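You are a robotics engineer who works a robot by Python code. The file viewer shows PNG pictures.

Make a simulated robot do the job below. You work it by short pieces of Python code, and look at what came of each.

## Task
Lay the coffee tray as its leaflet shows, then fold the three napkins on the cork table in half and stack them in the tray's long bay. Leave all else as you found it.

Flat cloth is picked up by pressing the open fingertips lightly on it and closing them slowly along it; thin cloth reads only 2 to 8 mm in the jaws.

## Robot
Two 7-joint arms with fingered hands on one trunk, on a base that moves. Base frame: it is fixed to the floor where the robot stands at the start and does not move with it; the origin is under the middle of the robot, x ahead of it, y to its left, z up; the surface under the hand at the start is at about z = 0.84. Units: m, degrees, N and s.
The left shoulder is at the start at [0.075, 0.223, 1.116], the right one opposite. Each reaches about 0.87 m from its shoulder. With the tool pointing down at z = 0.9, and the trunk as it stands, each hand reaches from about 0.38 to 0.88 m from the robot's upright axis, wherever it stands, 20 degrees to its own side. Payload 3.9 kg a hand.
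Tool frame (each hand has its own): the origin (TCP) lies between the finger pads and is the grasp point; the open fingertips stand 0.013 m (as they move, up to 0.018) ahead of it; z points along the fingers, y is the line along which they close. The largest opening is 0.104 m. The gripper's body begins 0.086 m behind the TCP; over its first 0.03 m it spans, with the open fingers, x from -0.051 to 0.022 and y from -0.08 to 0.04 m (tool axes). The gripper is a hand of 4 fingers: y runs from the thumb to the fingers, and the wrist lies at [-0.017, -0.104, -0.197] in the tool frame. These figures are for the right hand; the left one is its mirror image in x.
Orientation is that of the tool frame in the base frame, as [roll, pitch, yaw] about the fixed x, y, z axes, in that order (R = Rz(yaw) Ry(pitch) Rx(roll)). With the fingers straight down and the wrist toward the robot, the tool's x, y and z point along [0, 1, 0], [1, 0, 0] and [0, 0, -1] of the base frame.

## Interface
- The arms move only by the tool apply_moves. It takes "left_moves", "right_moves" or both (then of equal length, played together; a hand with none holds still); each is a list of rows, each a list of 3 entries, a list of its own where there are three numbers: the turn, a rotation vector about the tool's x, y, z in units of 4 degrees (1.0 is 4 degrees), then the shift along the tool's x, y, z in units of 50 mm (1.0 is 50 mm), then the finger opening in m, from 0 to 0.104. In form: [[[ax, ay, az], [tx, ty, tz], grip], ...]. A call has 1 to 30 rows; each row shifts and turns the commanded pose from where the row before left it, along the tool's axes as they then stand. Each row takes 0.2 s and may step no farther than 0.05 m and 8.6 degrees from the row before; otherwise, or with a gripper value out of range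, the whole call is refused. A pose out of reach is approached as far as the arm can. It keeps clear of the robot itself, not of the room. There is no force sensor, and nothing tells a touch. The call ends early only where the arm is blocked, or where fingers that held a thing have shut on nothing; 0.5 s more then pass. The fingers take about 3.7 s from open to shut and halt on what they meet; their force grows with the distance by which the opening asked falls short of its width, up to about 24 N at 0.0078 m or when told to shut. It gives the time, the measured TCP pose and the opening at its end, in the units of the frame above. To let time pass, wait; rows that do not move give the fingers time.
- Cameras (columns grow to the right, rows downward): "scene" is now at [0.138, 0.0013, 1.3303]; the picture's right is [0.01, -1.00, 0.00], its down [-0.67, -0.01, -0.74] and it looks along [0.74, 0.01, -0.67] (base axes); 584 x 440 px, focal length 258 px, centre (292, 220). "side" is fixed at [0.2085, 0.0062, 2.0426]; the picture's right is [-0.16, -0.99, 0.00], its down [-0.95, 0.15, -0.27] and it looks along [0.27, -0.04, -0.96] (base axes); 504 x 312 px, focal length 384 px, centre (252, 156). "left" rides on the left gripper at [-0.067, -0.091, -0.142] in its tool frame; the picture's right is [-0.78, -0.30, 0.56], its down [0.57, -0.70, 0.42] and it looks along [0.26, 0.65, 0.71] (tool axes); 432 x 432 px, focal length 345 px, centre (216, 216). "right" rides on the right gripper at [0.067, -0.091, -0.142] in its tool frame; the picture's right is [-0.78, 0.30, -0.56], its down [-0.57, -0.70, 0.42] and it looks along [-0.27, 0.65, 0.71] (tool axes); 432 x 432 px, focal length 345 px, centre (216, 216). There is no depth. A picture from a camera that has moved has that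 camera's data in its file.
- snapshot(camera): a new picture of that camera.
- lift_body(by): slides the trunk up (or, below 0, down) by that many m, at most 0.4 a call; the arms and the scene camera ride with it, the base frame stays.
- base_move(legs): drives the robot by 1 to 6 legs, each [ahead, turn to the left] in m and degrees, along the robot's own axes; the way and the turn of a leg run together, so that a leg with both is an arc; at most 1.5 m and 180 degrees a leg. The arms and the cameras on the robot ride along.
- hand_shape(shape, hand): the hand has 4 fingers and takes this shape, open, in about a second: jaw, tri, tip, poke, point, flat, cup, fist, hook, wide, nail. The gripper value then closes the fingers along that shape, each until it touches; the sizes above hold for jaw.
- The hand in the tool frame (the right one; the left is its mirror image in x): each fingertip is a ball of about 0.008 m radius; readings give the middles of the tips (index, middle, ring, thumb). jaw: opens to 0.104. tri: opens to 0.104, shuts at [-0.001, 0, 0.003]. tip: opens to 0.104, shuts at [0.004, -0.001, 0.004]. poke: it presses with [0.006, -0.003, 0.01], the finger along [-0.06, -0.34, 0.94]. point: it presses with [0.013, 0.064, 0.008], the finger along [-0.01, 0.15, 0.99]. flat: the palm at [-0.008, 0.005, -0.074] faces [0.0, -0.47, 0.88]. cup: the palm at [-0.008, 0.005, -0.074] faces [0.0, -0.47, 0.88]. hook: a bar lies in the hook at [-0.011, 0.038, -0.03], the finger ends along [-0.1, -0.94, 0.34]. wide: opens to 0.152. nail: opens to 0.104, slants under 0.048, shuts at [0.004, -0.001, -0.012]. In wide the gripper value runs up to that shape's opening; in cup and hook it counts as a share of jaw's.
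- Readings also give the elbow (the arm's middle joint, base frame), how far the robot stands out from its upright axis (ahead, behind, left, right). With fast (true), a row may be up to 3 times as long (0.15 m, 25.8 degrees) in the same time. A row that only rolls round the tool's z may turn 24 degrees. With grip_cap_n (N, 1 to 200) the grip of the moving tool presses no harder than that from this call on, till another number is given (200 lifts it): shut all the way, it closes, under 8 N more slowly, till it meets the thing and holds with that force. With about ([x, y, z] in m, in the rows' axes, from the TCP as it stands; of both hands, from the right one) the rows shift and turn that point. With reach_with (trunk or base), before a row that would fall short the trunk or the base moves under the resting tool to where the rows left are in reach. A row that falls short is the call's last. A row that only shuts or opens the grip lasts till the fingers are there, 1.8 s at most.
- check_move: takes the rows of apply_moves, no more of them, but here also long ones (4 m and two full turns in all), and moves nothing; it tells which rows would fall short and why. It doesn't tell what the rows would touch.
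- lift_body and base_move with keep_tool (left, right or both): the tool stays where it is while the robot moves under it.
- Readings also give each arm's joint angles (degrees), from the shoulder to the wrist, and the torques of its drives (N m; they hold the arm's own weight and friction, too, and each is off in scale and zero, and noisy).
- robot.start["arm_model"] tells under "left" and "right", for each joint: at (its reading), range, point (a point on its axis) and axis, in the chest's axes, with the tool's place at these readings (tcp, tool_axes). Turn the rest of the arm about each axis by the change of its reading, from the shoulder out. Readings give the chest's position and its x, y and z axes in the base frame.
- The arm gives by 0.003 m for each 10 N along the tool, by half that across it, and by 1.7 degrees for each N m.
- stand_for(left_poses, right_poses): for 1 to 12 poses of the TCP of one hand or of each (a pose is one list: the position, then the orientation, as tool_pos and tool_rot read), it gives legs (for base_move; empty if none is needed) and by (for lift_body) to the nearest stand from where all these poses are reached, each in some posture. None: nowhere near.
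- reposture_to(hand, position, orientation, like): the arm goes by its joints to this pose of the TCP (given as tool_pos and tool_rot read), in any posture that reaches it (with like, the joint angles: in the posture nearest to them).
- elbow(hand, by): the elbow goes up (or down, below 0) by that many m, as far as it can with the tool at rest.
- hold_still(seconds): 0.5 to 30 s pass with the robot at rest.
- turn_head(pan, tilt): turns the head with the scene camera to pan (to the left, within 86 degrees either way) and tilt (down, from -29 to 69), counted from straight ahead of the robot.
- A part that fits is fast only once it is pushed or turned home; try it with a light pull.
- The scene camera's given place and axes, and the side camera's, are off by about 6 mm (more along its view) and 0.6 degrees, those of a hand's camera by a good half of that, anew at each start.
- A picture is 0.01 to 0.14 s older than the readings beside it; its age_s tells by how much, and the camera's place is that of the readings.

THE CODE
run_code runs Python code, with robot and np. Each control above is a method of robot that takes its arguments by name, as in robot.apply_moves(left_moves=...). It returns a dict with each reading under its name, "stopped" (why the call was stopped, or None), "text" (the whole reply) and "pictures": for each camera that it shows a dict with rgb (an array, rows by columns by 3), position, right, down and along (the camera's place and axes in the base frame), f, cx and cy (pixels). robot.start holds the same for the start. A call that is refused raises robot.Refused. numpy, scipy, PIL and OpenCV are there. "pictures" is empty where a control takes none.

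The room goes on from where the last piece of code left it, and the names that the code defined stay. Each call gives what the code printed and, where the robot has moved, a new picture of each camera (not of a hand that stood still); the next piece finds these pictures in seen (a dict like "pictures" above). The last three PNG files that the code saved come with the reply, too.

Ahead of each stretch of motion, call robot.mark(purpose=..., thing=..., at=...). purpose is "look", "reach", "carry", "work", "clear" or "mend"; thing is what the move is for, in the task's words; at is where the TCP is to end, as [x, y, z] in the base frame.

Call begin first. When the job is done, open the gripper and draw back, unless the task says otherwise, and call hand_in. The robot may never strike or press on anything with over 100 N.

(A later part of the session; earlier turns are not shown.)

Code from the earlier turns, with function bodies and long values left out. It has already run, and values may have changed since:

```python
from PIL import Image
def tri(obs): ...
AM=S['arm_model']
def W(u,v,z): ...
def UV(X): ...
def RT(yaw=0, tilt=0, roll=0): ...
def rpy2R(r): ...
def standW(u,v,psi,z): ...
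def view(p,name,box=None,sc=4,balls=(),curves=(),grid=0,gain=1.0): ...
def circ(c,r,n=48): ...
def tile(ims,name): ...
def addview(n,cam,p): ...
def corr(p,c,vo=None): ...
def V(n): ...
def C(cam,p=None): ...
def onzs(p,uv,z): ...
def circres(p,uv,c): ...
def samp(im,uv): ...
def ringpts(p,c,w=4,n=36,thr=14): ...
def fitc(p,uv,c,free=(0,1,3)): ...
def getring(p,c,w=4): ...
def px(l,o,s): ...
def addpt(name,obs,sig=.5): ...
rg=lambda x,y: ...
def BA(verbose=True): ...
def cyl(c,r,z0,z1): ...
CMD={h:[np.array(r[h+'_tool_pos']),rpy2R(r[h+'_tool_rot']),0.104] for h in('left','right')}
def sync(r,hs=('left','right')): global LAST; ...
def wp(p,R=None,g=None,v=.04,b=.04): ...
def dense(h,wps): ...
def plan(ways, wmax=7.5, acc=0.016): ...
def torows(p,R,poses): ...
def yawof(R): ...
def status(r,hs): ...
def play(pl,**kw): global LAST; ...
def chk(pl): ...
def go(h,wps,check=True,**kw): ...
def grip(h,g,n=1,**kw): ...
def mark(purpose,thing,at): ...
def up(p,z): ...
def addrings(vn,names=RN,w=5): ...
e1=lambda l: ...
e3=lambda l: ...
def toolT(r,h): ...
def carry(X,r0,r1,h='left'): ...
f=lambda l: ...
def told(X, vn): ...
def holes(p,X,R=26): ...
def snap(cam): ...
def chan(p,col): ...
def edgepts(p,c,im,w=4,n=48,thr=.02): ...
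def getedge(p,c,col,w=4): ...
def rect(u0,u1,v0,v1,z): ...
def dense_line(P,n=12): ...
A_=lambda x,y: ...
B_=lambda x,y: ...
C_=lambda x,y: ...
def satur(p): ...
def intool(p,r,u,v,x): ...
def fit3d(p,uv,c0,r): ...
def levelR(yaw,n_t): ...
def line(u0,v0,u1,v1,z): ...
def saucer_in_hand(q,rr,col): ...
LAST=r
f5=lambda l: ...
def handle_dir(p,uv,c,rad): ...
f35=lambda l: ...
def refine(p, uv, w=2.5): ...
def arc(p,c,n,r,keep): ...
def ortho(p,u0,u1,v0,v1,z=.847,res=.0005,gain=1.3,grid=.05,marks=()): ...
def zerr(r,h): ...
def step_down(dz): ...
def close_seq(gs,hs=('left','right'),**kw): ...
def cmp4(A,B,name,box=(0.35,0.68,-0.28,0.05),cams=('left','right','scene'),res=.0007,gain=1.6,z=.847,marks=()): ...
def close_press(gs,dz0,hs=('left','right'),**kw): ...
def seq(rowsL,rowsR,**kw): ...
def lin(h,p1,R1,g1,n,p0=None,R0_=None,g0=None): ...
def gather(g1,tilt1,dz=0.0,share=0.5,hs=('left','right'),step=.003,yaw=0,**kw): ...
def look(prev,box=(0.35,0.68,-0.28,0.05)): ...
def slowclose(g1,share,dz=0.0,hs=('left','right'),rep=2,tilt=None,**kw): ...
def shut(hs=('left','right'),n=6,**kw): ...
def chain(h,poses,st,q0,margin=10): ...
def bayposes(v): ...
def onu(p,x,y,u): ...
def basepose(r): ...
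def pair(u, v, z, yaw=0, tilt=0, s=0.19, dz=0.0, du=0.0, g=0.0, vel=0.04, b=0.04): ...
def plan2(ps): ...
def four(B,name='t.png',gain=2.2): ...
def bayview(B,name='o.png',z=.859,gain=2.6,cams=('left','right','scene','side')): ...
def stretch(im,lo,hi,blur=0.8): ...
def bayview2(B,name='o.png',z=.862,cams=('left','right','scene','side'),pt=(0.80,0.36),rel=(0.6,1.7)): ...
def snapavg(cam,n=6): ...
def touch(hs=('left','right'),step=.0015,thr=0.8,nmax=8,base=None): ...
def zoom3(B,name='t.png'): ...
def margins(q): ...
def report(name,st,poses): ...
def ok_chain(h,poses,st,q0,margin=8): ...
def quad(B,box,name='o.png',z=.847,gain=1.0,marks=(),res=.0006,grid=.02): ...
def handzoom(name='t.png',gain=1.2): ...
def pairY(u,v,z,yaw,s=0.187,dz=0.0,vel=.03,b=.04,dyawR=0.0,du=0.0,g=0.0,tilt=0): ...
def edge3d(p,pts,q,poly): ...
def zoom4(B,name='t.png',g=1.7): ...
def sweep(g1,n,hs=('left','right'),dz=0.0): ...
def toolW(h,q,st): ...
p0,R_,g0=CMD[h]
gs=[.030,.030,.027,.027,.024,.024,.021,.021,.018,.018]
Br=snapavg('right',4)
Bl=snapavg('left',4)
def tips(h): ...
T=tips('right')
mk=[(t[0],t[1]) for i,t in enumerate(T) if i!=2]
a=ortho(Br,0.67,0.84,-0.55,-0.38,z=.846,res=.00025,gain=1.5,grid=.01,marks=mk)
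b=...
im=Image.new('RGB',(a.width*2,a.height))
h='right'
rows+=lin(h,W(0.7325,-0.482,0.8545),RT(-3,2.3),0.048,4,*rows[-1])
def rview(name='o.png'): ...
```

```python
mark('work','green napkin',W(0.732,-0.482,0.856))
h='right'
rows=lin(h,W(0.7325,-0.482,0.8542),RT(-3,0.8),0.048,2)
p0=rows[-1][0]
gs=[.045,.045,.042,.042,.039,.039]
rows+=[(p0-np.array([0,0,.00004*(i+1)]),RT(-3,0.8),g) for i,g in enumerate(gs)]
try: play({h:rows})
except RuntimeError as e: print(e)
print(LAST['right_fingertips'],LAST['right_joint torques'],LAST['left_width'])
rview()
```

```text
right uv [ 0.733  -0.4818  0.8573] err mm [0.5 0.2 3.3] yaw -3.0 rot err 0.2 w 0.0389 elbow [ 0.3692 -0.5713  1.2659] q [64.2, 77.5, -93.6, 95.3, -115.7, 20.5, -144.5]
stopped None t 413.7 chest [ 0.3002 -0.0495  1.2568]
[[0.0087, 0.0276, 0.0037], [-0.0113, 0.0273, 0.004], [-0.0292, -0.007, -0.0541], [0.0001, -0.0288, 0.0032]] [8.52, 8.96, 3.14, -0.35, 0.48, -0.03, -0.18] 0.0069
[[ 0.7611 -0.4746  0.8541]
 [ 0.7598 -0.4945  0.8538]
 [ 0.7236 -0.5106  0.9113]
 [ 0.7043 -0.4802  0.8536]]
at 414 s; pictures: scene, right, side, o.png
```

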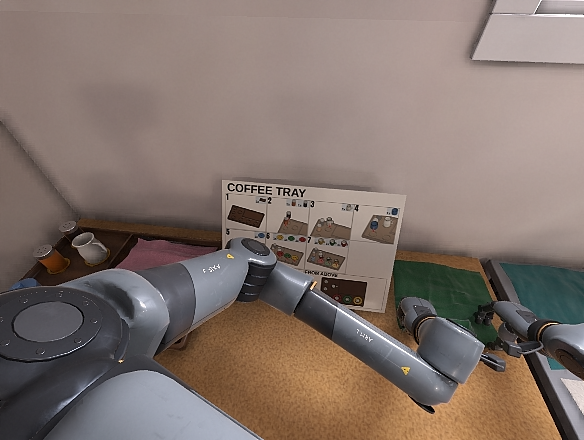

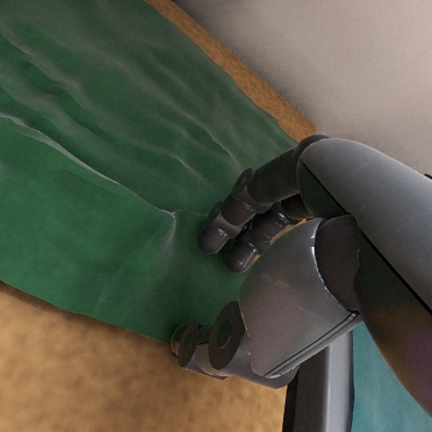

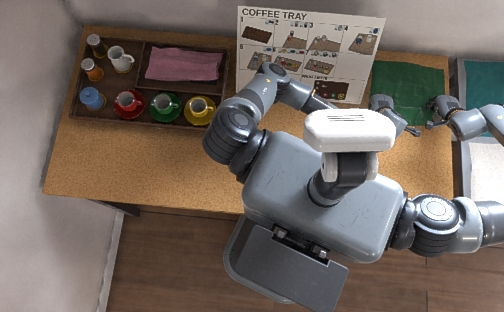

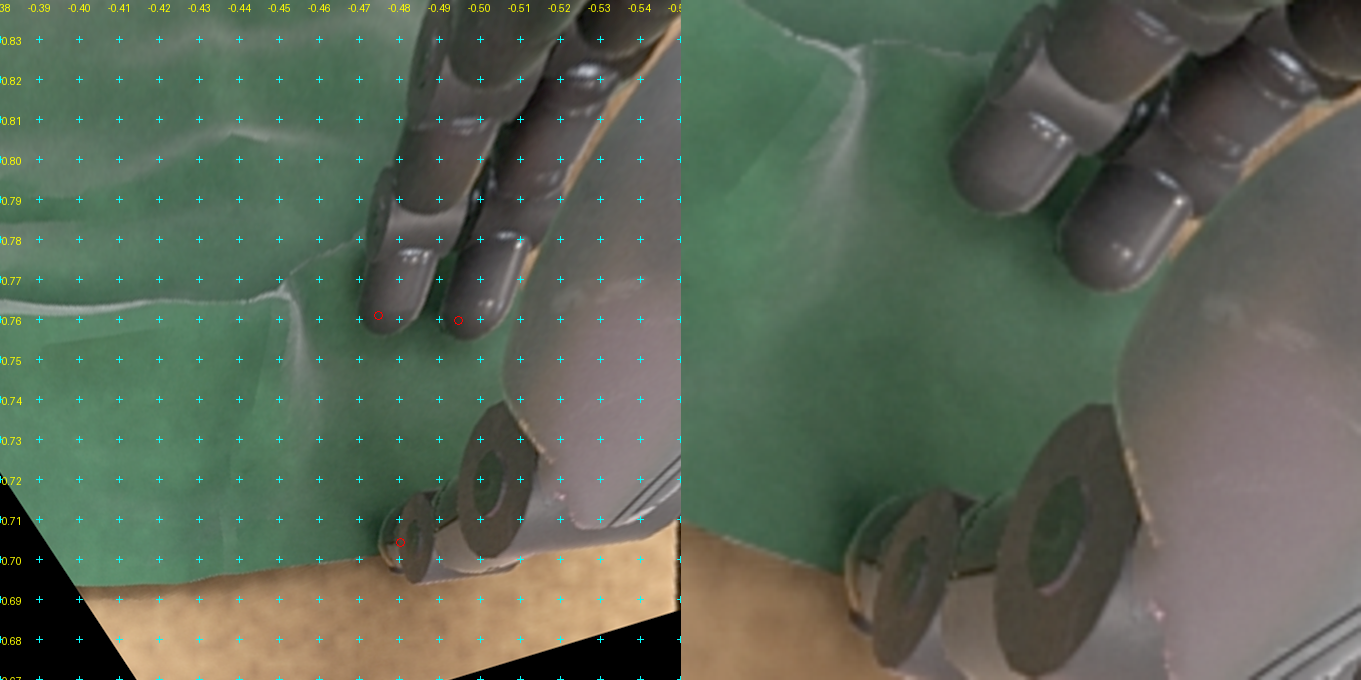

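```python
h='right';p0=CMD[h][0]
gs=[.036,.036,.033,.033,.030,.030]
rows=[(p0-np.array([0,0,.00002*(i+1)]),RT(-3,1.0),g) for i,g in enumerate(gs)]
try: play({h:rows})
except RuntimeError as e: print(e)
print(LAST['right_fingertips'],LAST['right_joint torques'],LAST['left_width'])
rview()
```

```text
right uv [ 0.7342 -0.4817  0.857 ] err mm [1.7 0.3 3.2] yaw -3.0 rot err 0.2 w 0.03 elbow [ 0.3681 -0.5706  1.2651] q [64.0, 77.5, -93.5, 95.3, -116.2, 20.3, -144.0]
stopped None t 416.2 chest [ 0.3005 -0.0491  1.2567]
[[0.0092, 0.0238, 0.003], [-0.0105, 0.0227, 0.0036], [-0.0292, -0.007, -0.0541], [-0.0001, -0.0229, 0.0033]] [7.92, 10.56, 3.03, -0.51, 0.38, 0.34, -0.35] 0.0069
[[ 0.7585 -0.4738  0.8545]
 [ 0.7563 -0.4934  0.8539]
 [ 0.7245 -0.5106  0.9109]
 [ 0.7114 -0.4806  0.8532]]
at 416 s; pictures: scene, right, side, o.png
```

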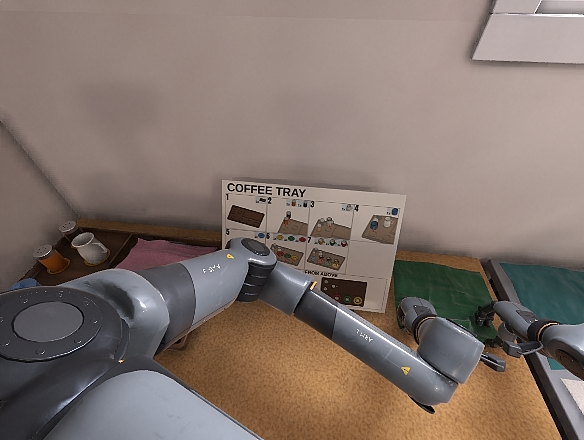

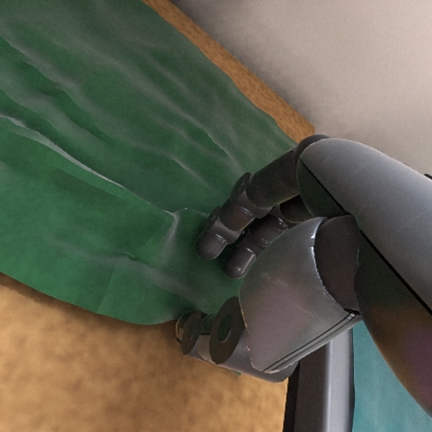

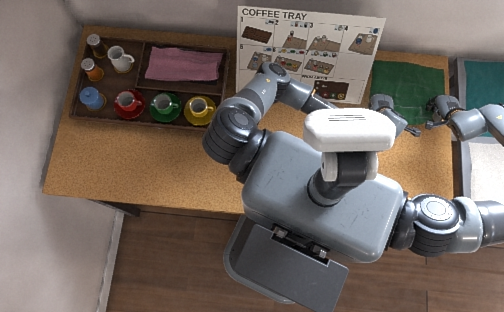

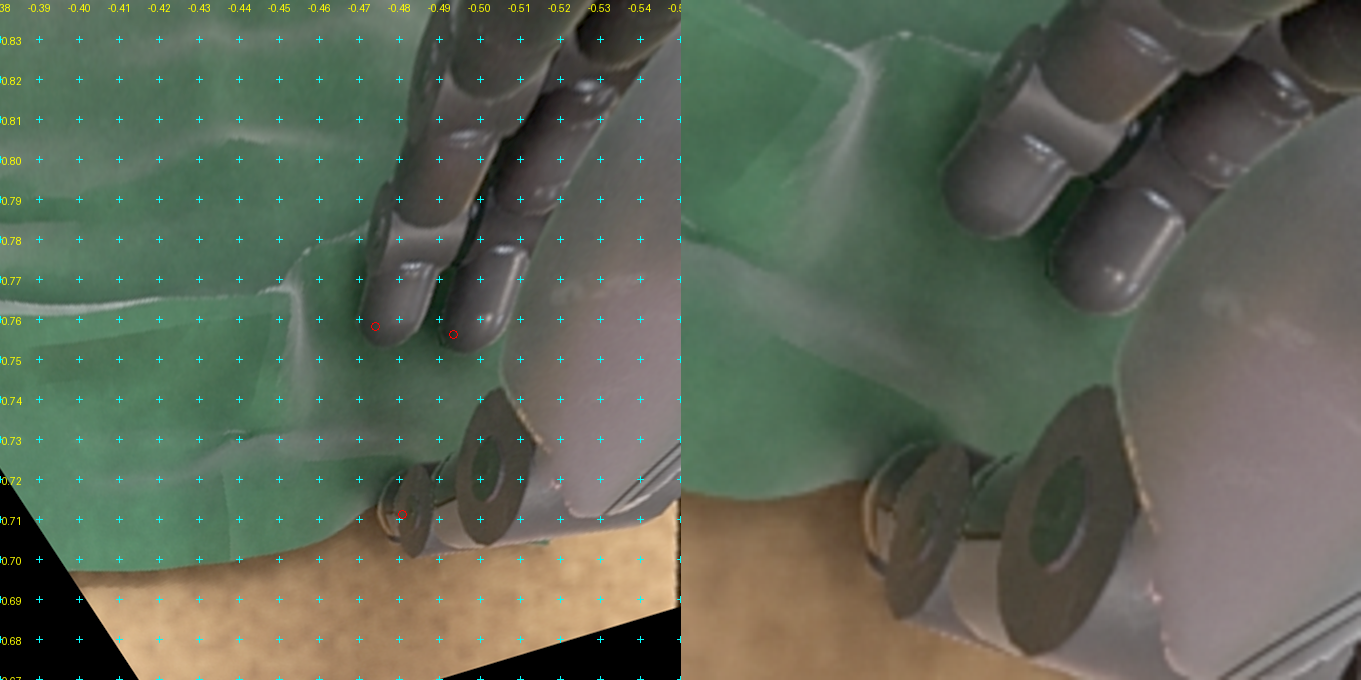

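```python
h='right';p0=CMD[h][0]
gs=[.027,.027,.024,.024,.021,.021,.018,.018,.015,.015]
rows=[(p0-np.array([0,0,.00002*(i+1)]),RT(-3,1.0),g) for i,g in enumerate(gs)]
try: play({h:rows})
except RuntimeError as e: print(e)
print(LAST['right_fingertips'],LAST['right_joint torques'],LAST['left_width'])
rview()
```

```text
right uv [ 0.7334 -0.4816  0.8557] err mm [0.9 0.4 2.1] yaw -3.0 rot err 0.4 w 0.0149 elbow [ 0.3681 -0.5706  1.2651] q [63.8, 77.5, -93.3, 95.5, -116.9, 20.1, -143.5]
stopped None t 418.9 chest [ 0.3008 -0.0492  1.2566]
[[0.0079, 0.014, 0.0037], [-0.011, 0.0118, 0.0019], [-0.0297, -0.0076, -0.059], [0.001, -0.0057, -0.0007]] [7.88, 10.66, 3.91, -1.06, 0.31, 0.19, -0.23] 0.0069
[[ 0.7479 -0.4745  0.8524]
 [ 0.7446 -0.4932  0.8541]
 [ 0.7228 -0.5109  0.9144]
 [ 0.7277 -0.4803  0.8563]]
at 419 s; pictures: scene, right, side, o.png
```

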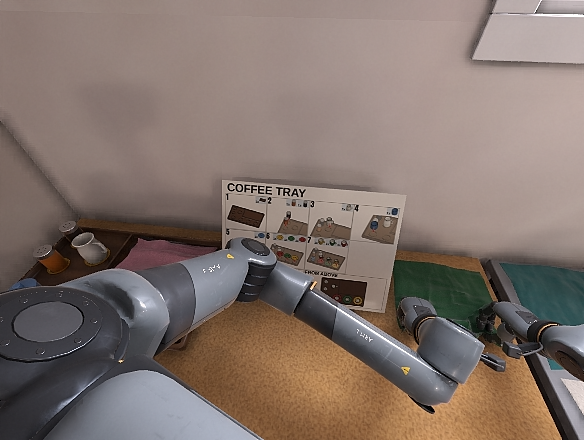

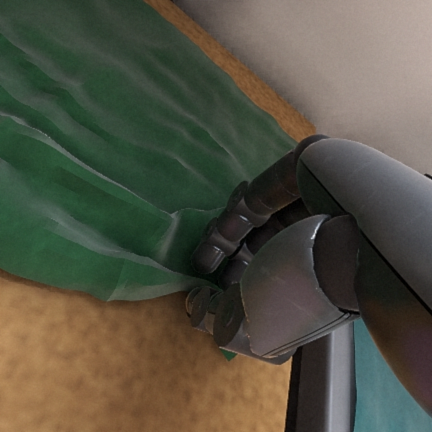

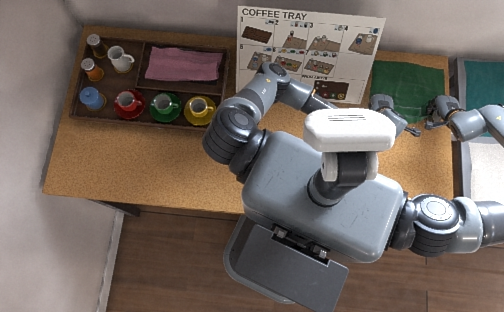

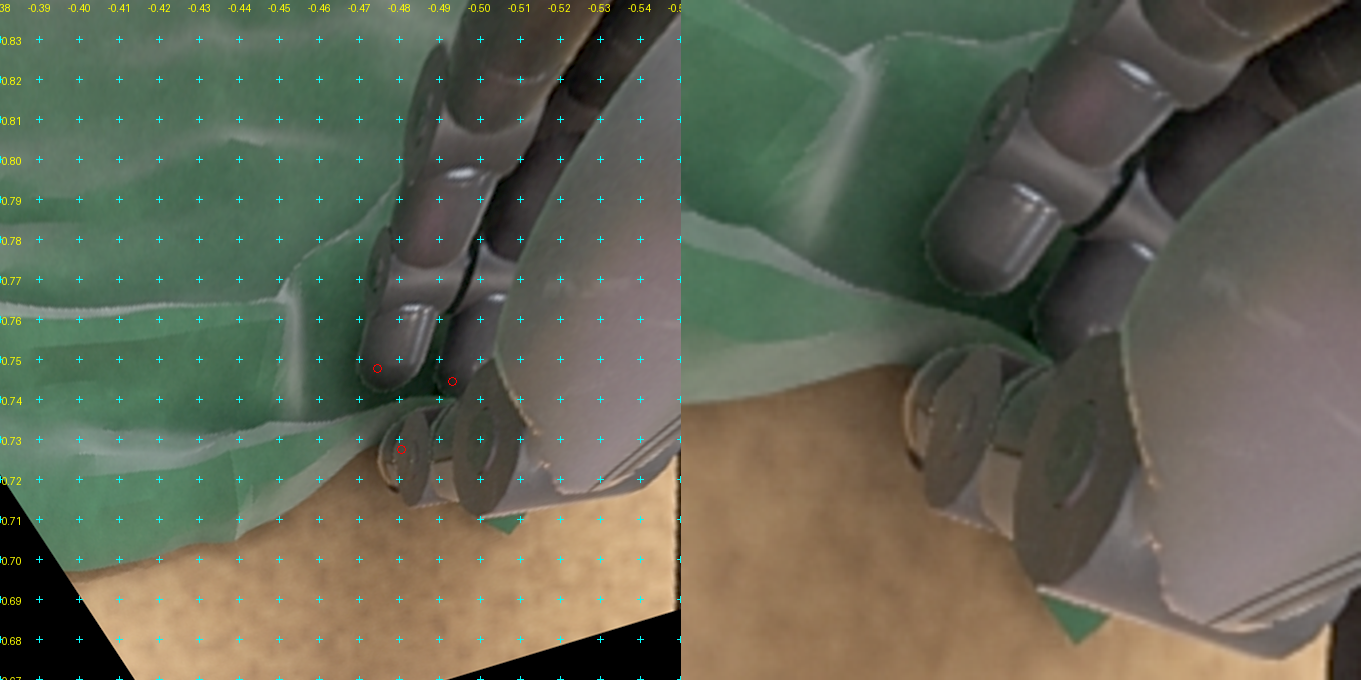

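```python
shut(('right',),grip_cap_n=20)
print(LAST['left_width'],LAST['right_width'])
rview()
```

```text
right uv [ 0.7332 -0.482   0.8564] err mm [0.7 0.  3.1] yaw -3.0 rot err 0.4 w 0.0059 elbow [ 0.3681 -0.5706  1.2651] q [63.8, 77.6, -93.3, 95.5, -116.9, 20.2, -143.4]
stopped None t 420.9 chest [ 0.3005 -0.0492  1.2567]
right [[0.0083, 0.0108, 0.0041], [-0.0117, 0.008, 0.0019], [-0.0306, -0.0034, -0.0637], [0.0012, -0.0025, 0.0008]] [8.2, 11.15, 3.67, -0.59, 0.42, 0.23, -0.3]
0.0069 0.0059
[[ 0.7445 -0.4743  0.8526]
 [ 0.7406 -0.4941  0.8547]
 [ 0.7266 -0.5124  0.9199]
 [ 0.7308 -0.4807  0.8555]]
at 421 s; pictures: scene, right, side, o.png
```

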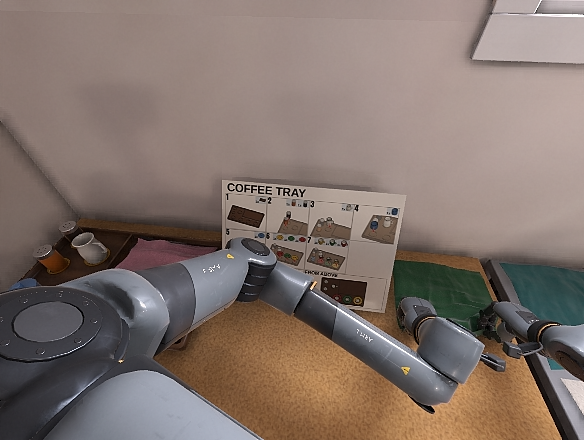

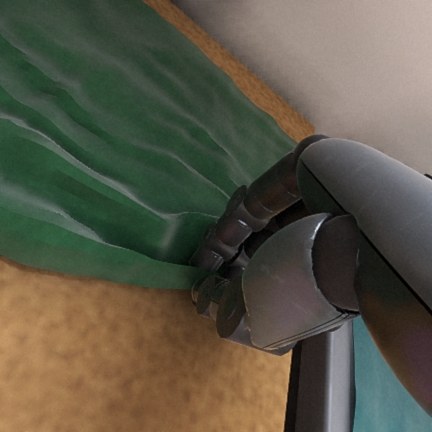

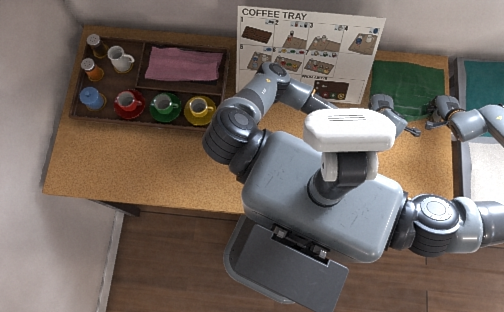

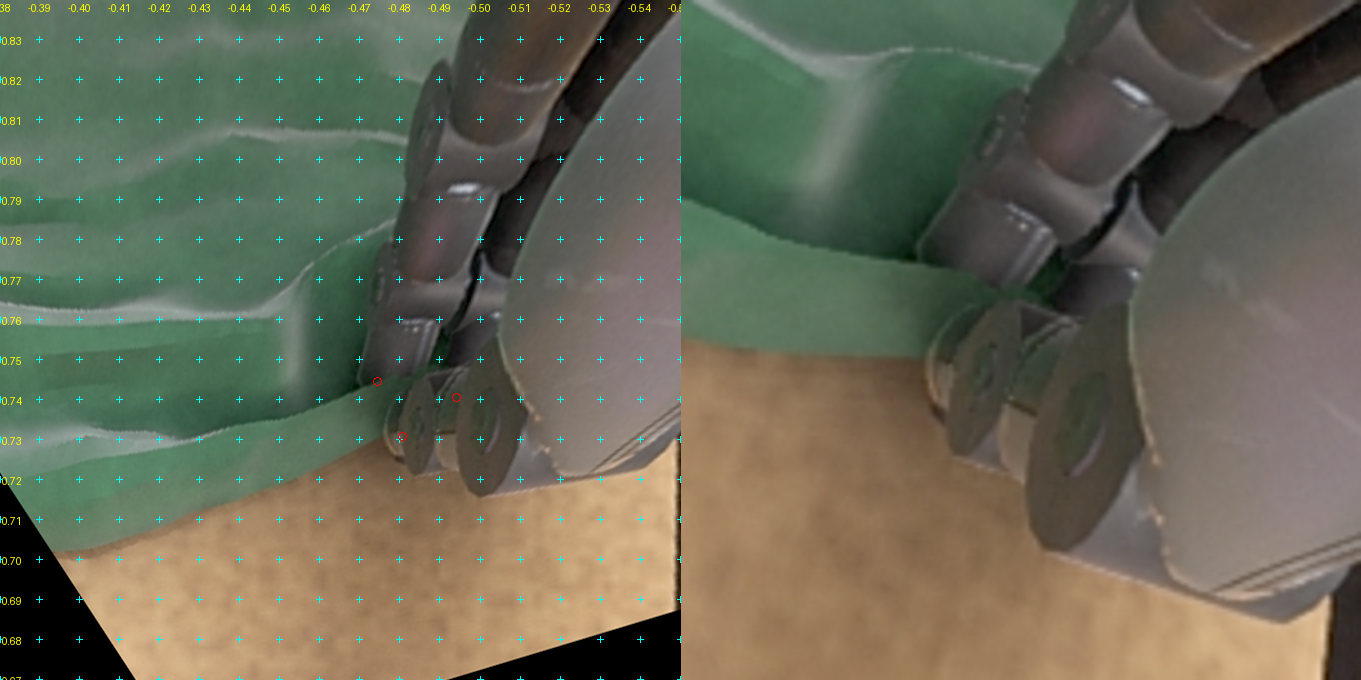

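```python
print(basepose(LAST), AM['right']['range'], AM['left']['range'])
bu,bv,psi=basepose(LAST)
qn={h:np.array(LAST[h+'_joint angles'],float) for h in ('left','right')}
def rel2uv(b,x,y):
    a=np.radians(b[2]);return b[0]+x*np.cos(a)-y*np.sin(a), b[1]+x*np.sin(a)+y*np.cos(a)
def arc(b,d,t,n=15):
    out=[];u,v,p=b
    for i in range(n):
        a=np.radians(p+t/n/2);u+=d/n*np.cos(a);v+=d/n*np.sin(a);p+=t/n;out.append((u,v,p))
    return out
def clear(b,x,y,yr,zlow):
    m=9
    for s in np.linspace(-.13,.13,7):
        a=np.radians(yr);u,v=rel2uv(b,x+.02*np.cos(a)-s*np.sin(a),y+.02*np.sin(a)+s*np.cos(a))
        ul=0.75+(zlow-.845)*(.147/.264)
        dv=max(-0.25-v,v-0.17,0);m=min(m,np.hypot(max(ul-u,0),dv) if (dv>0 or u<ul) else ul-u)
    return m
for x,y,yr in [(0.46,-0.12,0),(0.48,-0.14,0),(0.46,-0.08,-5),(0.44,-0.10,0),(0.48,-0.16,5),(0.5,-0.16,0)]:
    for legs in ([(-0.07,42)],[(-0.10,42)],[(-0.12,42)]):
        bs=[(bu,bv,psi)]
        for d,t in legs: bs+=arc(bs[-1],d,t)
        print((x,y,yr),legs,'end',np.round(bs[-1],3),'clear %.3f'%min(clear(b,x,y,yr,0.94) for b in bs))
    u,v=rel2uv((bu,bv,psi),x,y)
    ps=[pair(0.723+(u-0.723)*t,-0.395+(v+0.395)*t,0.87+(1.15-.87)*t,-3+(psi+yr+3)*t,0,s=.183) for t in np.linspace(0,1,6)]
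    for i,h in enumerate(('left','right')):
        o=chain(h,[(p[i]['p'],p[i]['R']) for p in ps],standW(bu,bv,psi,1.2567),qn[h],margin=4)
        print('   ',h,round(u,3),round(v,3),'err',[float(round(x_[1],3)) for x_ in o],'d',[float(round(x_[3],2)) for x_ in o],np.round(o[-1][0]),np.round(o[-1][2],2))
```

```text
(np.float64(0.303381313113859), np.float64(-0.053592712688486435), np.float64(-19.599999999999998)) [[-66.0, 170.0], [-23.0, 147.0], [-147.0, 147.0], [2.0, 144.0], [-164.0, 164.0], [-115.0, 115.0], [-172.0, 172.0]] [[-66.0, 170.0], [-23.0, 147.0], [-147.0, 147.0], [2.0, 144.0], [-164.0, 164.0], [-115.0, 115.0], [-172.0, 172.0]]
(0.46, -0.12, 0) [(-0.07, 42)] end [ 0.235 -0.055 22.4  ] clear 0.027
(0.46, -0.12, 0) [(-0.1, 42)] end [ 0.206 -0.056 22.4  ] clear 0.043
(0.46, -0.12, 0) [(-0.12, 42)] end [ 0.186 -0.056 22.4  ] clear 0.044
    left 0.696 -0.321 err [0.0, 0.0, 0.0, 0.0, 0.0, 0.0] d [0.48, 0.44, 0.41, 0.39, 0.37, 0.36] [  71.   38.  -56.  131.   50. -111.   92.] [0.75 0.12 1.22]
    right 0.696 -0.321 err [0.0, 0.0, 0.0, 0.0, 0.0, 0.0] d [0.42, 0.37, 0.34, 0.3, 0.28, 0.27] [  90.  104.  -75.  130.  -96.   64. -128.] [ 0.27 -0.56  1.37]
(0.48, -0.14, 0) [(-0.07, 42)] end [ 0.235 -0.055 22.4  ] clear 0.002
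(0.48, -0.14, 0) [(-0.1, 42)] end [ 0.206 -0.056 22.4  ] clear 0.028
(0.48, -0.14, 0) [(-0.12, 42)] end [ 0.186 -0.056 22.4  ] clear 0.031
    left 0.709 -0.346 err [0.0, 0.0, 0.0, 0.0, 0.0, 0.0] d [0.48, 0.45, 0.42, 0.4, 0.39, 0.39] [  70.   32.  -55.  125.   46. -111.   88.] [0.74 0.1  1.21]
    right 0.709 -0.346 err [0.0, 0.0, 0.0, 0.0, 0.0, 0.0] d [0.42, 0.38, 0.34, 0.32, 0.3, 0.3] [  90.  104.  -77.  126.  -95.   62. -133.] [ 0.27 -0.56  1.37]
(0.46, -0.08, -5) [(-0.07, 42)] end [ 0.235 -0.055 22.4  ] clear 0.020
(0.46, -0.08, -5) [(-0.1, 42)] end [ 0.206 -0.056 22.4  ] clear 0.021
(0.46, -0.08, -5) [(-0.12, 42)] end [ 0.186 -0.056 22.4  ] clear 0.021
    left 0.71 -0.283 err [0.0, 0.0, 0.0, 0.0, 0.0, 0.0] d [0.48, 0.44, 0.4, 0.37, 0.35, 0.34] [  64.   44.  -50.  135.   50. -107.   82.] [0.74 0.17 1.2 ]
    right 0.71 -0.283 err [0.0, 0.0, 0.0, 0.0, 0.0, 0.0] d [0.42, 0.37, 0.33, 0.3, 0.27, 0.27] [  92.   95.  -72.  131. -101.   73. -113.] [ 0.31 -0.56  1.37]
(0.44, -0.1, 0) [(-0.07, 42)] end [ 0.235 -0.055 22.4  ] clear 0.052
(0.44, -0.1, 0) [(-0.1, 42)] end [ 0.206 -0.056 22.4  ] clear 0.056
(0.44, -0.1, 0) [(-0.12, 42)] end [ 0.186 -0.056 22.4  ] clear 0.056
    left 0.684 -0.295 err [0.0, 0.0, 0.0, 0.0, 0.0, 0.0] d [0.48, 0.44, 0.4, 0.37, 0.35, 0.33] [  70.   43.  -56.  138.   53. -111.   95.] [0.75 0.15 1.23]
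    right 0.684 -0.295 err [0.0, 0.0, 0.0, 0.0, 0.0, 0.0] d [0.42, 0.37, 0.33, 0.29, 0.27, 0.25] [  91.  103.  -74.  134.  -97.   67. -123.] [ 0.27 -0.56  1.37]
(0.48, -0.16, 5) [(-0.07, 42)] end [ 0.235 -0.055 22.4  ] clear -0.015
(0.48, -0.16, 5) [(-0.1, 42)] end [ 0.206 -0.056 22.4  ] clear 0.012
(0.48, -0.16, 5) [(-0.12, 42)] end [ 0.186 -0.056 22.4  ] clear 0.028
    left 0.702 -0.365 err [0.0, 0.0, 0.0, 0.0, 0.0, 0.0] d [0.48, 0.45, 0.43, 0.41, 0.4, 0.4] [  79.   32.  -61.  123.   52. -111.   99.] [0.75 0.08 1.25]
    right 0.702 -0.365 err [0.0, 0.0, 0.0, 0.0, 0.0, 0.0] d [0.42, 0.38, 0.35, 0.33, 0.31, 0.31] [  89.  107.  -79.  123.  -91.   57. -145.] [ 0.25 -0.56  1.37]
(0.5, -0.16, 0) [(-0.07, 42)] end [ 0.235 -0.055 22.4  ] clear -0.024
(0.5, -0.16, 0) [(-0.1, 42)] end [ 0.206 -0.056 22.4  ] clear 0.003
(0.5, -0.16, 0) [(-0.12, 42)] end [ 0.186 -0.056 22.4  ] clear 0.018
    left 0.721 -0.372 err [0.0, 0.0, 0.0, 0.0, 0.0, 0.0] d [0.48, 0.45, 0.43, 0.42, 0.41, 0.42] [  71.   28.  -55.  118.   44. -110.   86.] [0.74 0.08 1.2 ]
    right 0.721 -0.372 err [0.0, 0.0, 0.0, 0.0, 0.0, 0.0] d [0.42, 0.38, 0.35, 0.33, 0.32, 0.32] [  89.  104.  -78.  121.  -94.   60. -138.] [ 0.27 -0.56  1.37]
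at 421 s; pictures: none, as the robot has not moved
```

```python
b0=(bu,bv,psi)
def liftpath(x,y,yr,z,tl=0):
    u,v=rel2uv(b0,x,y)
    return [pair(0.723+(u-0.723)*t,-0.395+(v+0.395)*t,0.87+(z-.87)*t,-3+(psi+yr+3)*t,tl*t,s=.183) for t in np.linspace(0,1,6)],u,v
res=[]
for x,y,yr,z in [(0.50,-0.17,0,1.15),(0.50,-0.17,0,1.20),(0.49,-0.15,0,1.20),(0.49,-0.19,0,1.15),(0.48,-0.20,0,1.17),(0.48,-0.18,-5,1.17),(0.47,-0.2,-5,1.15),(0.51,-0.14,0,1.18)]:
    ps,u,v=liftpath(x,y,yr,z)
    print((x,y,yr,z),'uv',round(u,3),round(v,3))
    for i,h in enumerate(('left','right')):
        o=chain(h,[(p[i]['p'],p[i]['R']) for p in ps],standW(bu,bv,psi,1.2567),qn[h],margin=4)
        print('   ',h,'err',max(float(round(x_[1],3)) for x_ in o),'dmin',min(float(round(x_[3],3)) for x_ in o),np.round(o[-1][0]),np.round(o[-1][2],2))
    for legs in ([(-0.10,42)],[(-0.13,25),(0.06,25)],[(-0.14,30),(0.07,30)],[(-0.14,35),(0.12,30)]):
        bs=[b0]
        for d,t in legs: bs+=arc(bs[-1],d,t)
        print('      ',legs,'end',np.round(bs[-1],3),'clear %.3f'%min(clear(b,x,y,yr,z-.21) for b in bs),'pair',np.round(rel2uv(bs[-1],x,y),3))
```

```text
(0.5, -0.17, 0, 1.15) uv 0.717 -0.381
    left err 0.0 dmin 0.419 [  72.   26.  -56.  116.   43. -110.   86.] [0.74 0.07 1.21]
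    right err 0.0 dmin 0.319 [  89.  106.  -79.  121.  -93.   59. -140.] [ 0.26 -0.56  1.37]
       [(-0.1, 42)] end [ 0.206 -0.056 22.4  ] clear 0.000 pair [ 0.733 -0.023]
       [(-0.13, 25), (0.06, 25)] end [ 0.232 -0.019 30.4  ] clear -0.029 pair [0.749 0.087]
       [(-0.14, 30), (0.07, 30)] end [ 0.228 -0.013 40.4  ] clear -0.015 pair [0.719 0.182]
       [(-0.14, 35), (0.12, 30)] end [ 0.268  0.011 45.4  ] clear -0.043 pair [0.74  0.248]
(0.5, -0.17, 0, 1.2) uv 0.717 -0.381
    left err 0.0 dmin 0.422 [  80.   29.  -54.  115.   53. -111.   87.] [0.75 0.06 1.25]
    right err 0.0 dmin 0.326 [  93.  106.  -76.  118.  -88.   65. -143.] [ 0.26 -0.56  1.37]
       [(-0.1, 42)] end [ 0.206 -0.056 22.4  ] clear 0.028 pair [ 0.733 -0.023]
       [(-0.13, 25), (0.06, 25)] end [ 0.232 -0.019 30.4  ] clear -0.002 pair [0.749 0.087]
       [(-0.14, 30), (0.07, 30)] end [ 0.228 -0.013 40.4  ] clear 0.012 pair [0.719 0.182]
       [(-0.14, 35), (0.12, 30)] end [ 0.268  0.011 45.4  ] clear -0.015 pair [0.74  0.248]
(0.49, -0.15, 0, 1.2) uv 0.715 -0.359
    left err 0.0 dmin 0.406 [  80.   33.  -54.  120.   55. -111.   89.] [0.75 0.09 1.26]
    right err 0.0 dmin 0.315 [  94.  104.  -75.  120.  -89.   67. -139.] [ 0.26 -0.56  1.37]
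       [(-0.1, 42)] end [ 0.206 -0.056 22.4  ] clear 0.043 pair [ 0.716 -0.008]
       [(-0.13, 25), (0.06, 25)] end [ 0.232 -0.019 30.4  ] clear 0.017 pair [0.731 0.099]
       [(-0.14, 30), (0.07, 30)] end [ 0.228 -0.013 40.4  ] clear 0.033 pair [0.698 0.191]
       [(-0.14, 35), (0.12, 30)] end [ 0.268  0.011 45.4  ] clear 0.006 pair [0.719 0.255]
(0.49, -0.19, 0, 1.15) uv 0.701 -0.397
    left err 0.0 dmin 0.425 [  74.   23.  -57.  115.   44. -111.   88.] [0.74 0.05 1.21]
    right err 0.0 dmin 0.314 [  88.  110.  -79.  122.  -91.   57. -144.] [ 0.24 -0.55  1.37]
       [(-0.1, 42)] end [ 0.206 -0.056 22.4  ] clear 0.003 pair [ 0.731 -0.045]
       [(-0.13, 25), (0.06, 25)] end [ 0.232 -0.019 30.4  ] clear -0.031 pair [0.751 0.065]
       [(-0.14, 30), (0.07, 30)] end [ 0.228 -0.013 40.4  ] clear -0.021 pair [0.724 0.16 ]
       [(-0.14, 35), (0.12, 30)] end [ 0.268  0.011 45.4  ] clear -0.051 pair [0.747 0.227]
(0.48, -0.2, 0, 1.17) uv 0.688 -0.403
    left err 0.0 dmin 0.426 [  80.   24.  -58.  115.   50. -111.   92.] [0.74 0.04 1.24]
    right err 0.0 dmin 0.313 [  89.  114.  -78.  122.  -88.   59. -147.] [ 0.22 -0.55  1.37]
       [(-0.1, 42)] end [ 0.206 -0.056 22.4  ] clear 0.020 pair [ 0.726 -0.058]
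       [(-0.13, 25), (0.06, 25)] end [ 0.232 -0.019 30.4  ] clear -0.016 pair [0.747 0.051]
       [(-0.14, 30), (0.07, 30)] end [ 0.228 -0.013 40.4  ] clear -0.009 pair [0.723 0.146]
       [(-0.14, 35), (0.12, 30)] end [ 0.268  0.011 45.4  ] clear -0.040 pair [0.747 0.213]
(0.48, -0.18, -5, 1.17) uv 0.695 -0.384
    left err 0.0 dmin 0.414 [  74.   25.  -54.  117.   46. -110.   83.] [0.74 0.06 1.21]
    right err 0.0 dmin 0.297 [  90.  111.  -76.  125.  -92.   64. -136.] [ 0.23 -0.55  1.37]
       [(-0.1, 42)] end [ 0.206 -0.056 22.4  ] clear 0.037 pair [ 0.718 -0.039]
       [(-0.13, 25), (0.06, 25)] end [ 0.232 -0.019 30.4  ] clear 0.003 pair [0.737 0.068]
       [(-0.14, 30), (0.07, 30)] end [ 0.228 -0.013 40.4  ] clear 0.012 pair [0.71  0.161]
       [(-0.14, 35), (0.12, 30)] end [ 0.268  0.011 45.4  ] clear -0.019 pair [0.733 0.227]
(0.47, -0.2, -5, 1.15) uv 0.679 -0.4
    left err 0.0 dmin 0.419 [  73.   22.  -57.  116.   43. -110.   85.] [0.73 0.05 1.21]
    right err 0.0 dmin 0.287 [  87.  116.  -78.  127.  -92.   59. -138.] [ 0.21 -0.54  1.37]
       [(-0.1, 42)] end [ 0.206 -0.056 22.4  ] clear 0.029 pair [ 0.716 -0.062]
       [(-0.13, 25), (0.06, 25)] end [ 0.232 -0.019 30.4  ] clear -0.010 pair [0.739 0.046]
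       [(-0.14, 30), (0.07, 30)] end [ 0.228 -0.013 40.4  ] clear -0.004 pair [0.715 0.14 ]
       [(-0.14, 35), (0.12, 30)] end [ 0.268  0.011 45.4  ] clear -0.037 pair [0.74  0.206]
(0.51, -0.14, 0, 1.18) uv 0.737 -0.357
    left err 0.0 dmin 0.411 [  73.   31.  -51.  118.   48. -111.   83.] [0.74 0.09 1.22]
    right err 0.0 dmin 0.327 [  93.  100.  -77.  118.  -93.   65. -136.] [ 0.29 -0.56  1.37]
       [(-0.1, 42)] end [ 0.206 -0.056 22.4  ] clear 0.015 pair [0.73  0.009]
       [(-0.13, 25), (0.06, 25)] end [ 0.232 -0.019 30.4  ] clear -0.006 pair [0.743 0.118]
       [(-0.14, 30), (0.07, 30)] end [ 0.228 -0.013 40.4  ] clear 0.012 pair [0.707 0.211]
       [(-0.14, 35), (0.12, 30)] end [ 0.268  0.011 45.4  ] clear -0.013 pair [0.726 0.276]
at 421 s; pictures: none, as the robot has not moved
```

```python
x,y,yr,z=0.49,-0.15,0,1.20
ps,u,v=liftpath(x,y,yr,z)
qc={}
for i,h in enumerate(('left','right')):
    qc[h]=chain(h,[(p[i]['p'],p[i]['R']) for p in ps],standW(bu,bv,psi,1.2567),qn[h],margin=4)[-1][0]
for legs in ([(-0.10,42)],[(-0.10,50)],[(-0.09,55)],[(-0.09,62)],[(-0.11,30),(0.03,28)],[(-0.12,36),(0.07,30)]):
    bs=[b0]
    for d,t in legs: bs+=arc(bs[-1],d,t)
    b=bs[-1];u,v=rel2uv(b,x,y)
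    print(legs,'end',np.round(b,3),'clear %.3f'%min(clear(b_,x,y,yr,z-.21) for b_ in bs),'pair',round(u,3),round(v,3))
    path=[pair(u+(0.735-u)*t,v+(0.363-v)*t,z+(1.15-z)*t,b[2]*(1-t),0,s=.185) for t in np.linspace(0,1,6)]
    path+=[pair(uu,0.363,zz,0,0,s=.185) for uu,zz in [(0.745,1.07),(0.80,1.01),(0.865,0.96),(0.83,0.92),(0.785,0.892)]]
    for i,h in enumerate(('left','right')):
        o=chain(h,[(p[i]['p'],p[i]['R']) for p in path],standW(*b,1.2567),qc[h],margin=4)
        print('   ',h,'err',[float(round(x_[1],3)) for x_ in o[5:]],'d',[float(round(x_[3],2)) for x_ in o],np.round(o[8][0]),'elb',np.round(o[8][2],2))
```

```text
[(-0.1, 42)] end [ 0.206 -0.056 22.4  ] clear 0.043 pair 0.716 -0.008
    left err [0.0, 0.0, 0.0, 0.0, 0.0, 0.0] d [0.41, 0.4, 0.41, 0.44, 0.47, 0.52, 0.53, 0.58, 0.64, 0.62, 0.59] [ 69.  29. -50.  35.  72. -50. -10.] elb [0.44 0.34 1.2 ]
    right err [0.0, 0.0, 0.0, 0.0, 0.0, 0.0] d [0.32, 0.34, 0.37, 0.42, 0.48, 0.55, 0.55, 0.58, 0.63, 0.61, 0.6] [  88.    2.  -84.   19. -116.   62. -114.] elb [ 0.59 -0.03  1.24]
[(-0.1, 50)] end [ 0.207 -0.063 30.4  ] clear 0.030 pair 0.705 0.056
    left err [0.0, 0.0, 0.0, 0.027, 0.003, 0.0] d [0.41, 0.41, 0.43, 0.46, 0.5, 0.55, 0.56, 0.61, 0.64, 0.64, 0.62] [ 77.  21. -71.  29.  90. -43. -11.] elb [0.42 0.32 1.22]
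    right err [0.0, 0.0, 0.0, 0.0, 0.0, 0.0] d [0.32, 0.34, 0.37, 0.41, 0.46, 0.52, 0.52, 0.55, 0.6, 0.59, 0.57] [  86.   21.  -86.   40. -118.   67. -103.] elb [ 0.64 -0.05  1.25]
[(-0.09, 55)] end [ 0.218 -0.065 35.4  ] clear 0.016 pair 0.704 0.096
    left err [0.0, 0.0, 0.0, 0.036, 0.015, 0.0] d [0.41, 0.42, 0.44, 0.47, 0.52, 0.56, 0.57, 0.62, 0.64, 0.64, 0.63] [ 79.  13. -70.  24.  91. -43. -14.] elb [0.42 0.3  1.22]
    right err [0.0, 0.0, 0.0, 0.0, 0.0, 0.0] d [0.32, 0.34, 0.36, 0.4, 0.44, 0.5, 0.5, 0.53, 0.57, 0.56, 0.55] [  85.   31.  -87.   52. -119.   69.  -97.] elb [ 0.68 -0.06  1.26]
[(-0.09, 62)] end [ 0.219 -0.071 42.4  ] clear 0.009 pair 0.682 0.149
    left err [0.0, 0.0, 0.002, 0.059, 0.044, 0.011] d [0.41, 0.43, 0.46, 0.5, 0.54, 0.59, 0.6, 0.64, 0.64, 0.64, 0.64] [ 80.  12. -75.  34.  87. -39.  -6.] elb [0.37 0.31 1.22]
    right err [0.0, 0.0, 0.0, 0.0, 0.0, 0.0] d [0.32, 0.33, 0.36, 0.39, 0.43, 0.47, 0.47, 0.5, 0.55, 0.54, 0.52] [  83.   43.  -88.   62. -120.   71.  -92.] elb [ 0.7  -0.06  1.27]
[(-0.11, 30), (0.03, 28)] end [ 0.222 -0.033 38.4  ] clear 0.033 pair 0.699 0.154
    left err [0.0, 0.0, 0.0, 0.032, 0.007, 0.0] d [0.41, 0.42, 0.44, 0.47, 0.51, 0.55, 0.56, 0.61, 0.64, 0.64, 0.62] [ 80.  10. -74.  27.  90. -42.  -9.] elb [0.41 0.33 1.22]
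    right err [0.0, 0.0, 0.0, 0.0, 0.0, 0.0] d [0.32, 0.33, 0.35, 0.38, 0.41, 0.45, 0.45, 0.49, 0.53, 0.52, 0.51] [  83.   44.  -88.   67. -120.   71.  -91.] elb [ 0.71 -0.06  1.27]
[(-0.12, 36), (0.07, 30)] end [ 0.244 -0.014 46.4  ] clear 0.026 pair 0.691 0.237
    left err [0.0, 0.0, 0.0, 0.036, 0.011, 0.0] d [0.41, 0.43, 0.45, 0.48, 0.52, 0.56, 0.56, 0.61, 0.64, 0.64, 0.62] [ 83.   0. -75.  25.  90. -42.  -9.] elb [0.41 0.33 1.22]
    right err [0.0, 0.0, 0.0, 0.0, 0.0, 0.0] d [0.32, 0.32, 0.33, 0.34, 0.37, 0.4, 0.39, 0.43, 0.48, 0.47, 0.45] [  81.   61.  -89.   85. -122.   73.  -83.] elb [ 0.75 -0.06  1.29]
at 421 s; pictures: none, as the robot has not moved
```

```python
u,v=rel2uv(b0,0.49,-0.15)
mark('carry','green napkin',W(u,v,1.20))
for h in ('left','right'): CMD[h][2]=0.0
ps=[pair(0.724,-0.395,0.885,-3,0,s=.176,du=0.026,vel=.008,b=.02),
    pair(0.735,-0.397,1.08,-9,0,s=.181,du=0.005,vel=.024,b=.06),
    pair(u,v,1.20,psi,0,s=.183,vel=.022)]
pl=plan2(ps);print(len(pl['left']))
if chk(pl):
    try: play(pl)
    except RuntimeError as e: print(e)
B={k:snap(k) for k in ['left','right','scene','side']}
```

```text
20
left uv [ 0.7423 -0.2723  1.2019] err mm [-3.1  0.8  1.9] yaw -19.6 rot err 0.4 w 0.0038 elbow [0.7465 0.1077 1.3128] q [89.5, 40.1, -61.9, 121.0, 64.0, -101.6, 94.1]
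right uv [ 0.6825 -0.4457  1.1999] err mm [-1.5 -0.2 -0.1] yaw -19.6 rot err 0.3 w 0.0034 elbow [ 0.2601 -0.5537  1.371 ] q [92.8, 104.5, -74.1, 119.8, -89.1, 66.4, -139.7]
stopped None t 425.2 chest [ 0.3009 -0.0496  1.2561]
at 426 s; pictures: scene, right, left, side
```

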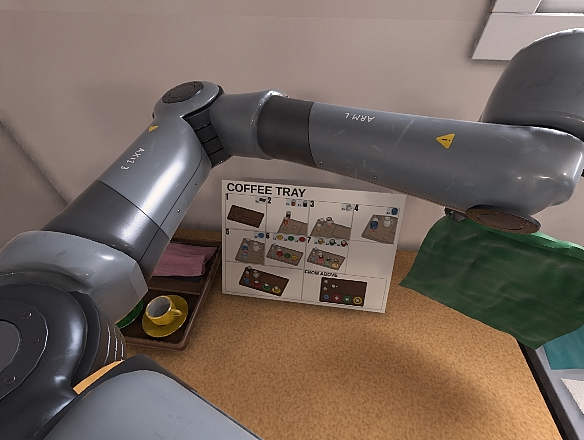

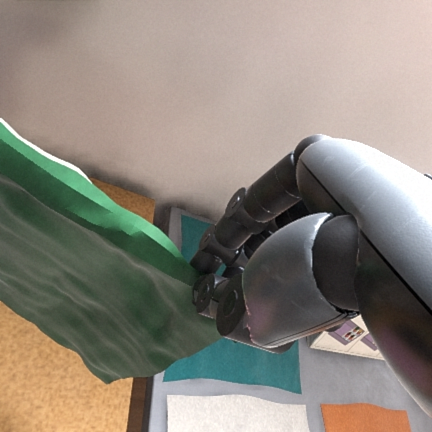

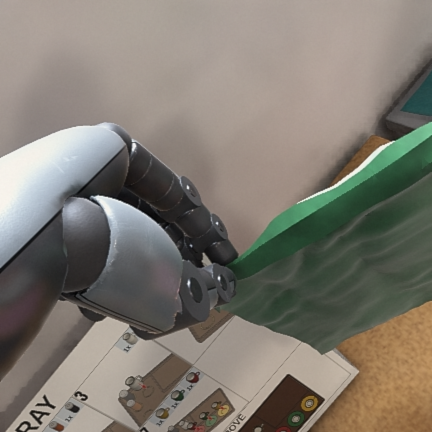

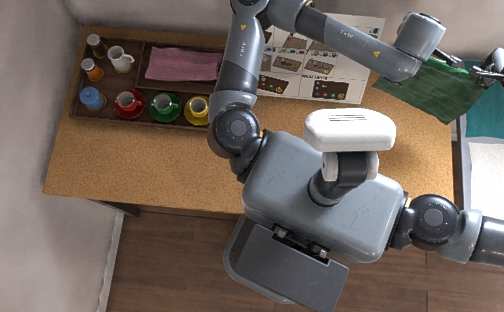

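```python
ims=[view(B['scene'],None,(380,200,584,370),3.2,gain=1.6,grid=20),view(B['side'],None,(360,30,504,150),4.53,gain=1.6,grid=10),
     view(B['left'],None,(228,230,432,400),3.2,gain=1.6,grid=20),view(B['right'],None,(20,240,224,410),3.2,gain=1.6,grid=20)]
w,h=ims[0].size;im=Image.new('RGB',(2*w,2*h))
for i,x_ in enumerate(ims): im.paste(x_,((i%2)*w,(i//2)*h))
im.save('t.png')
for nm,obs in (('LL',[(B['scene'],400,286),(B['side'],375,84),(B['left'],324,354)]),('LR',[(B['scene'],535,348),(B['side'],455,123),(B['right'],107,383)])):
    X,r=tri(obs);print(nm,UV(X),r)
```

```text
LL [ 0.7514 -0.2534  0.9838] [[2.3, -1.7], [-1.9, 2.1], [-2.0, -2.4]]
LR [ 0.6559 -0.4824  0.9746] [[4.1, -0.8], [-5.5, 0.6], [8.8, 0.4]]
at 426 s; pictures: t.png
```

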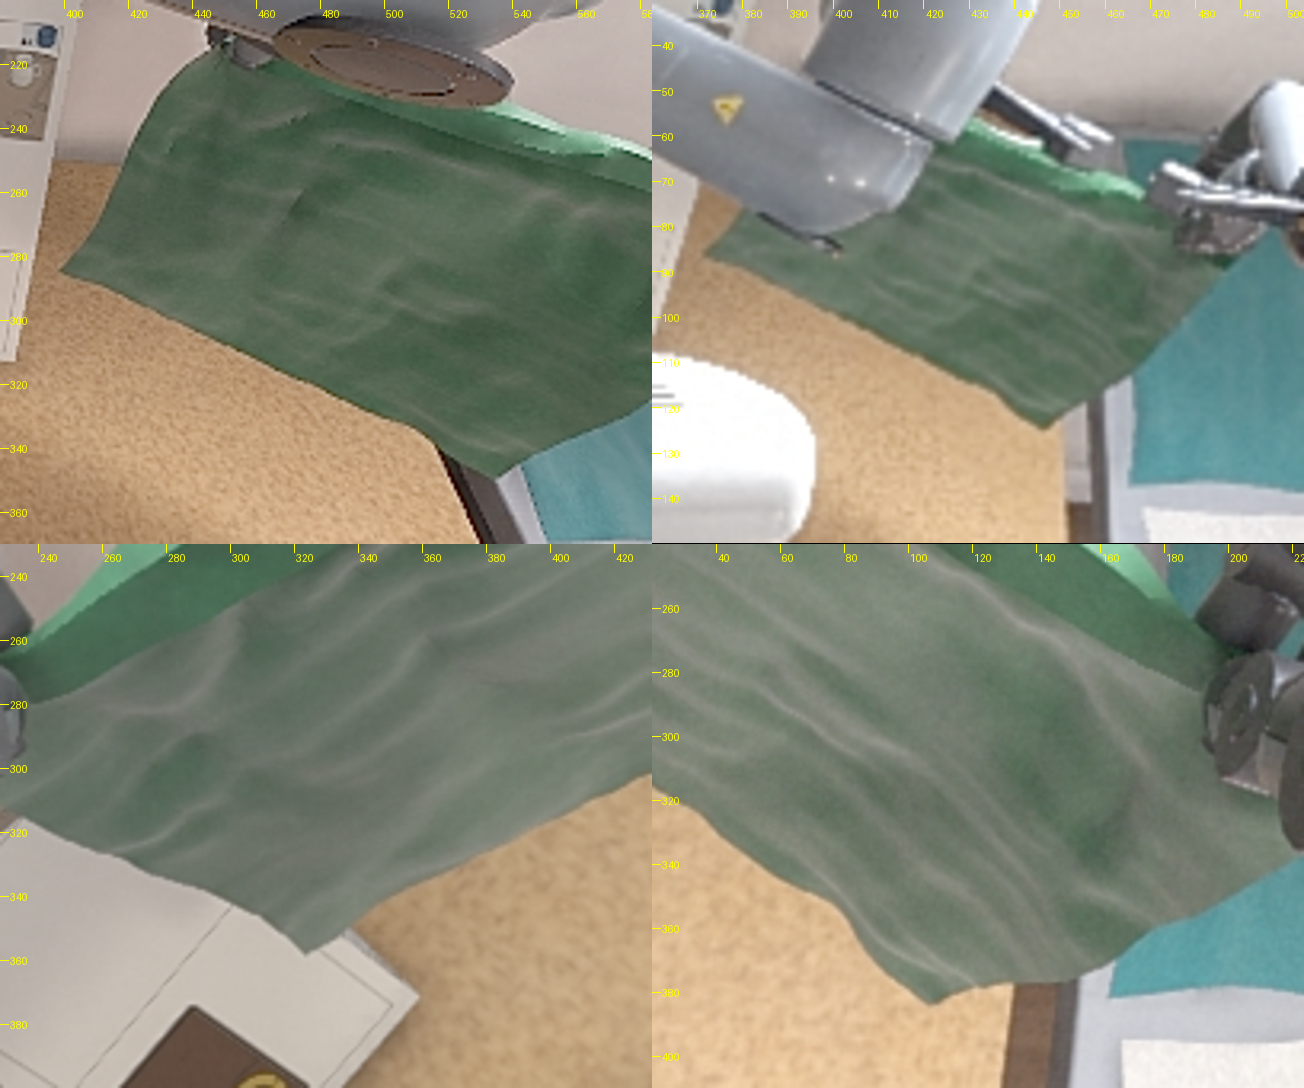

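```python
mark('carry','green napkin',W(0.716,-0.008,1.20))
r=robot.base_move(legs=[[-0.10,42]]);sync(r);print(basepose(r));status(r,('left','right'))
B={k:snap(k) for k in ['left','right','scene','side']}
```

```text
(np.float64(0.20448127421325255), np.float64(-0.04669109654018226), np.float64(21.400000000000002))
left uv [0.6815 0.0736 1.2018] err mm [0. 0. 0.] yaw 21.8 rot err 0.0 w 0.0036 elbow [0.4348 0.3607 1.3128] q [89.5, 40.0, -61.9, 120.9, 64.0, -101.7, 94.1]
right uv [ 0.751  -0.0962  1.1996] err mm [0. 0. 0.] yaw 21.8 rot err 0.0 w 0.0034 elbow [ 0.5053 -0.4565  1.3709] q [92.7, 104.5, -74.0, 119.8, -89.1, 66.4, -139.9]
stopped None t 428.7 chest [ 0.2029 -0.0506  1.2562]
at 429 s; pictures: scene, right, left, side
```

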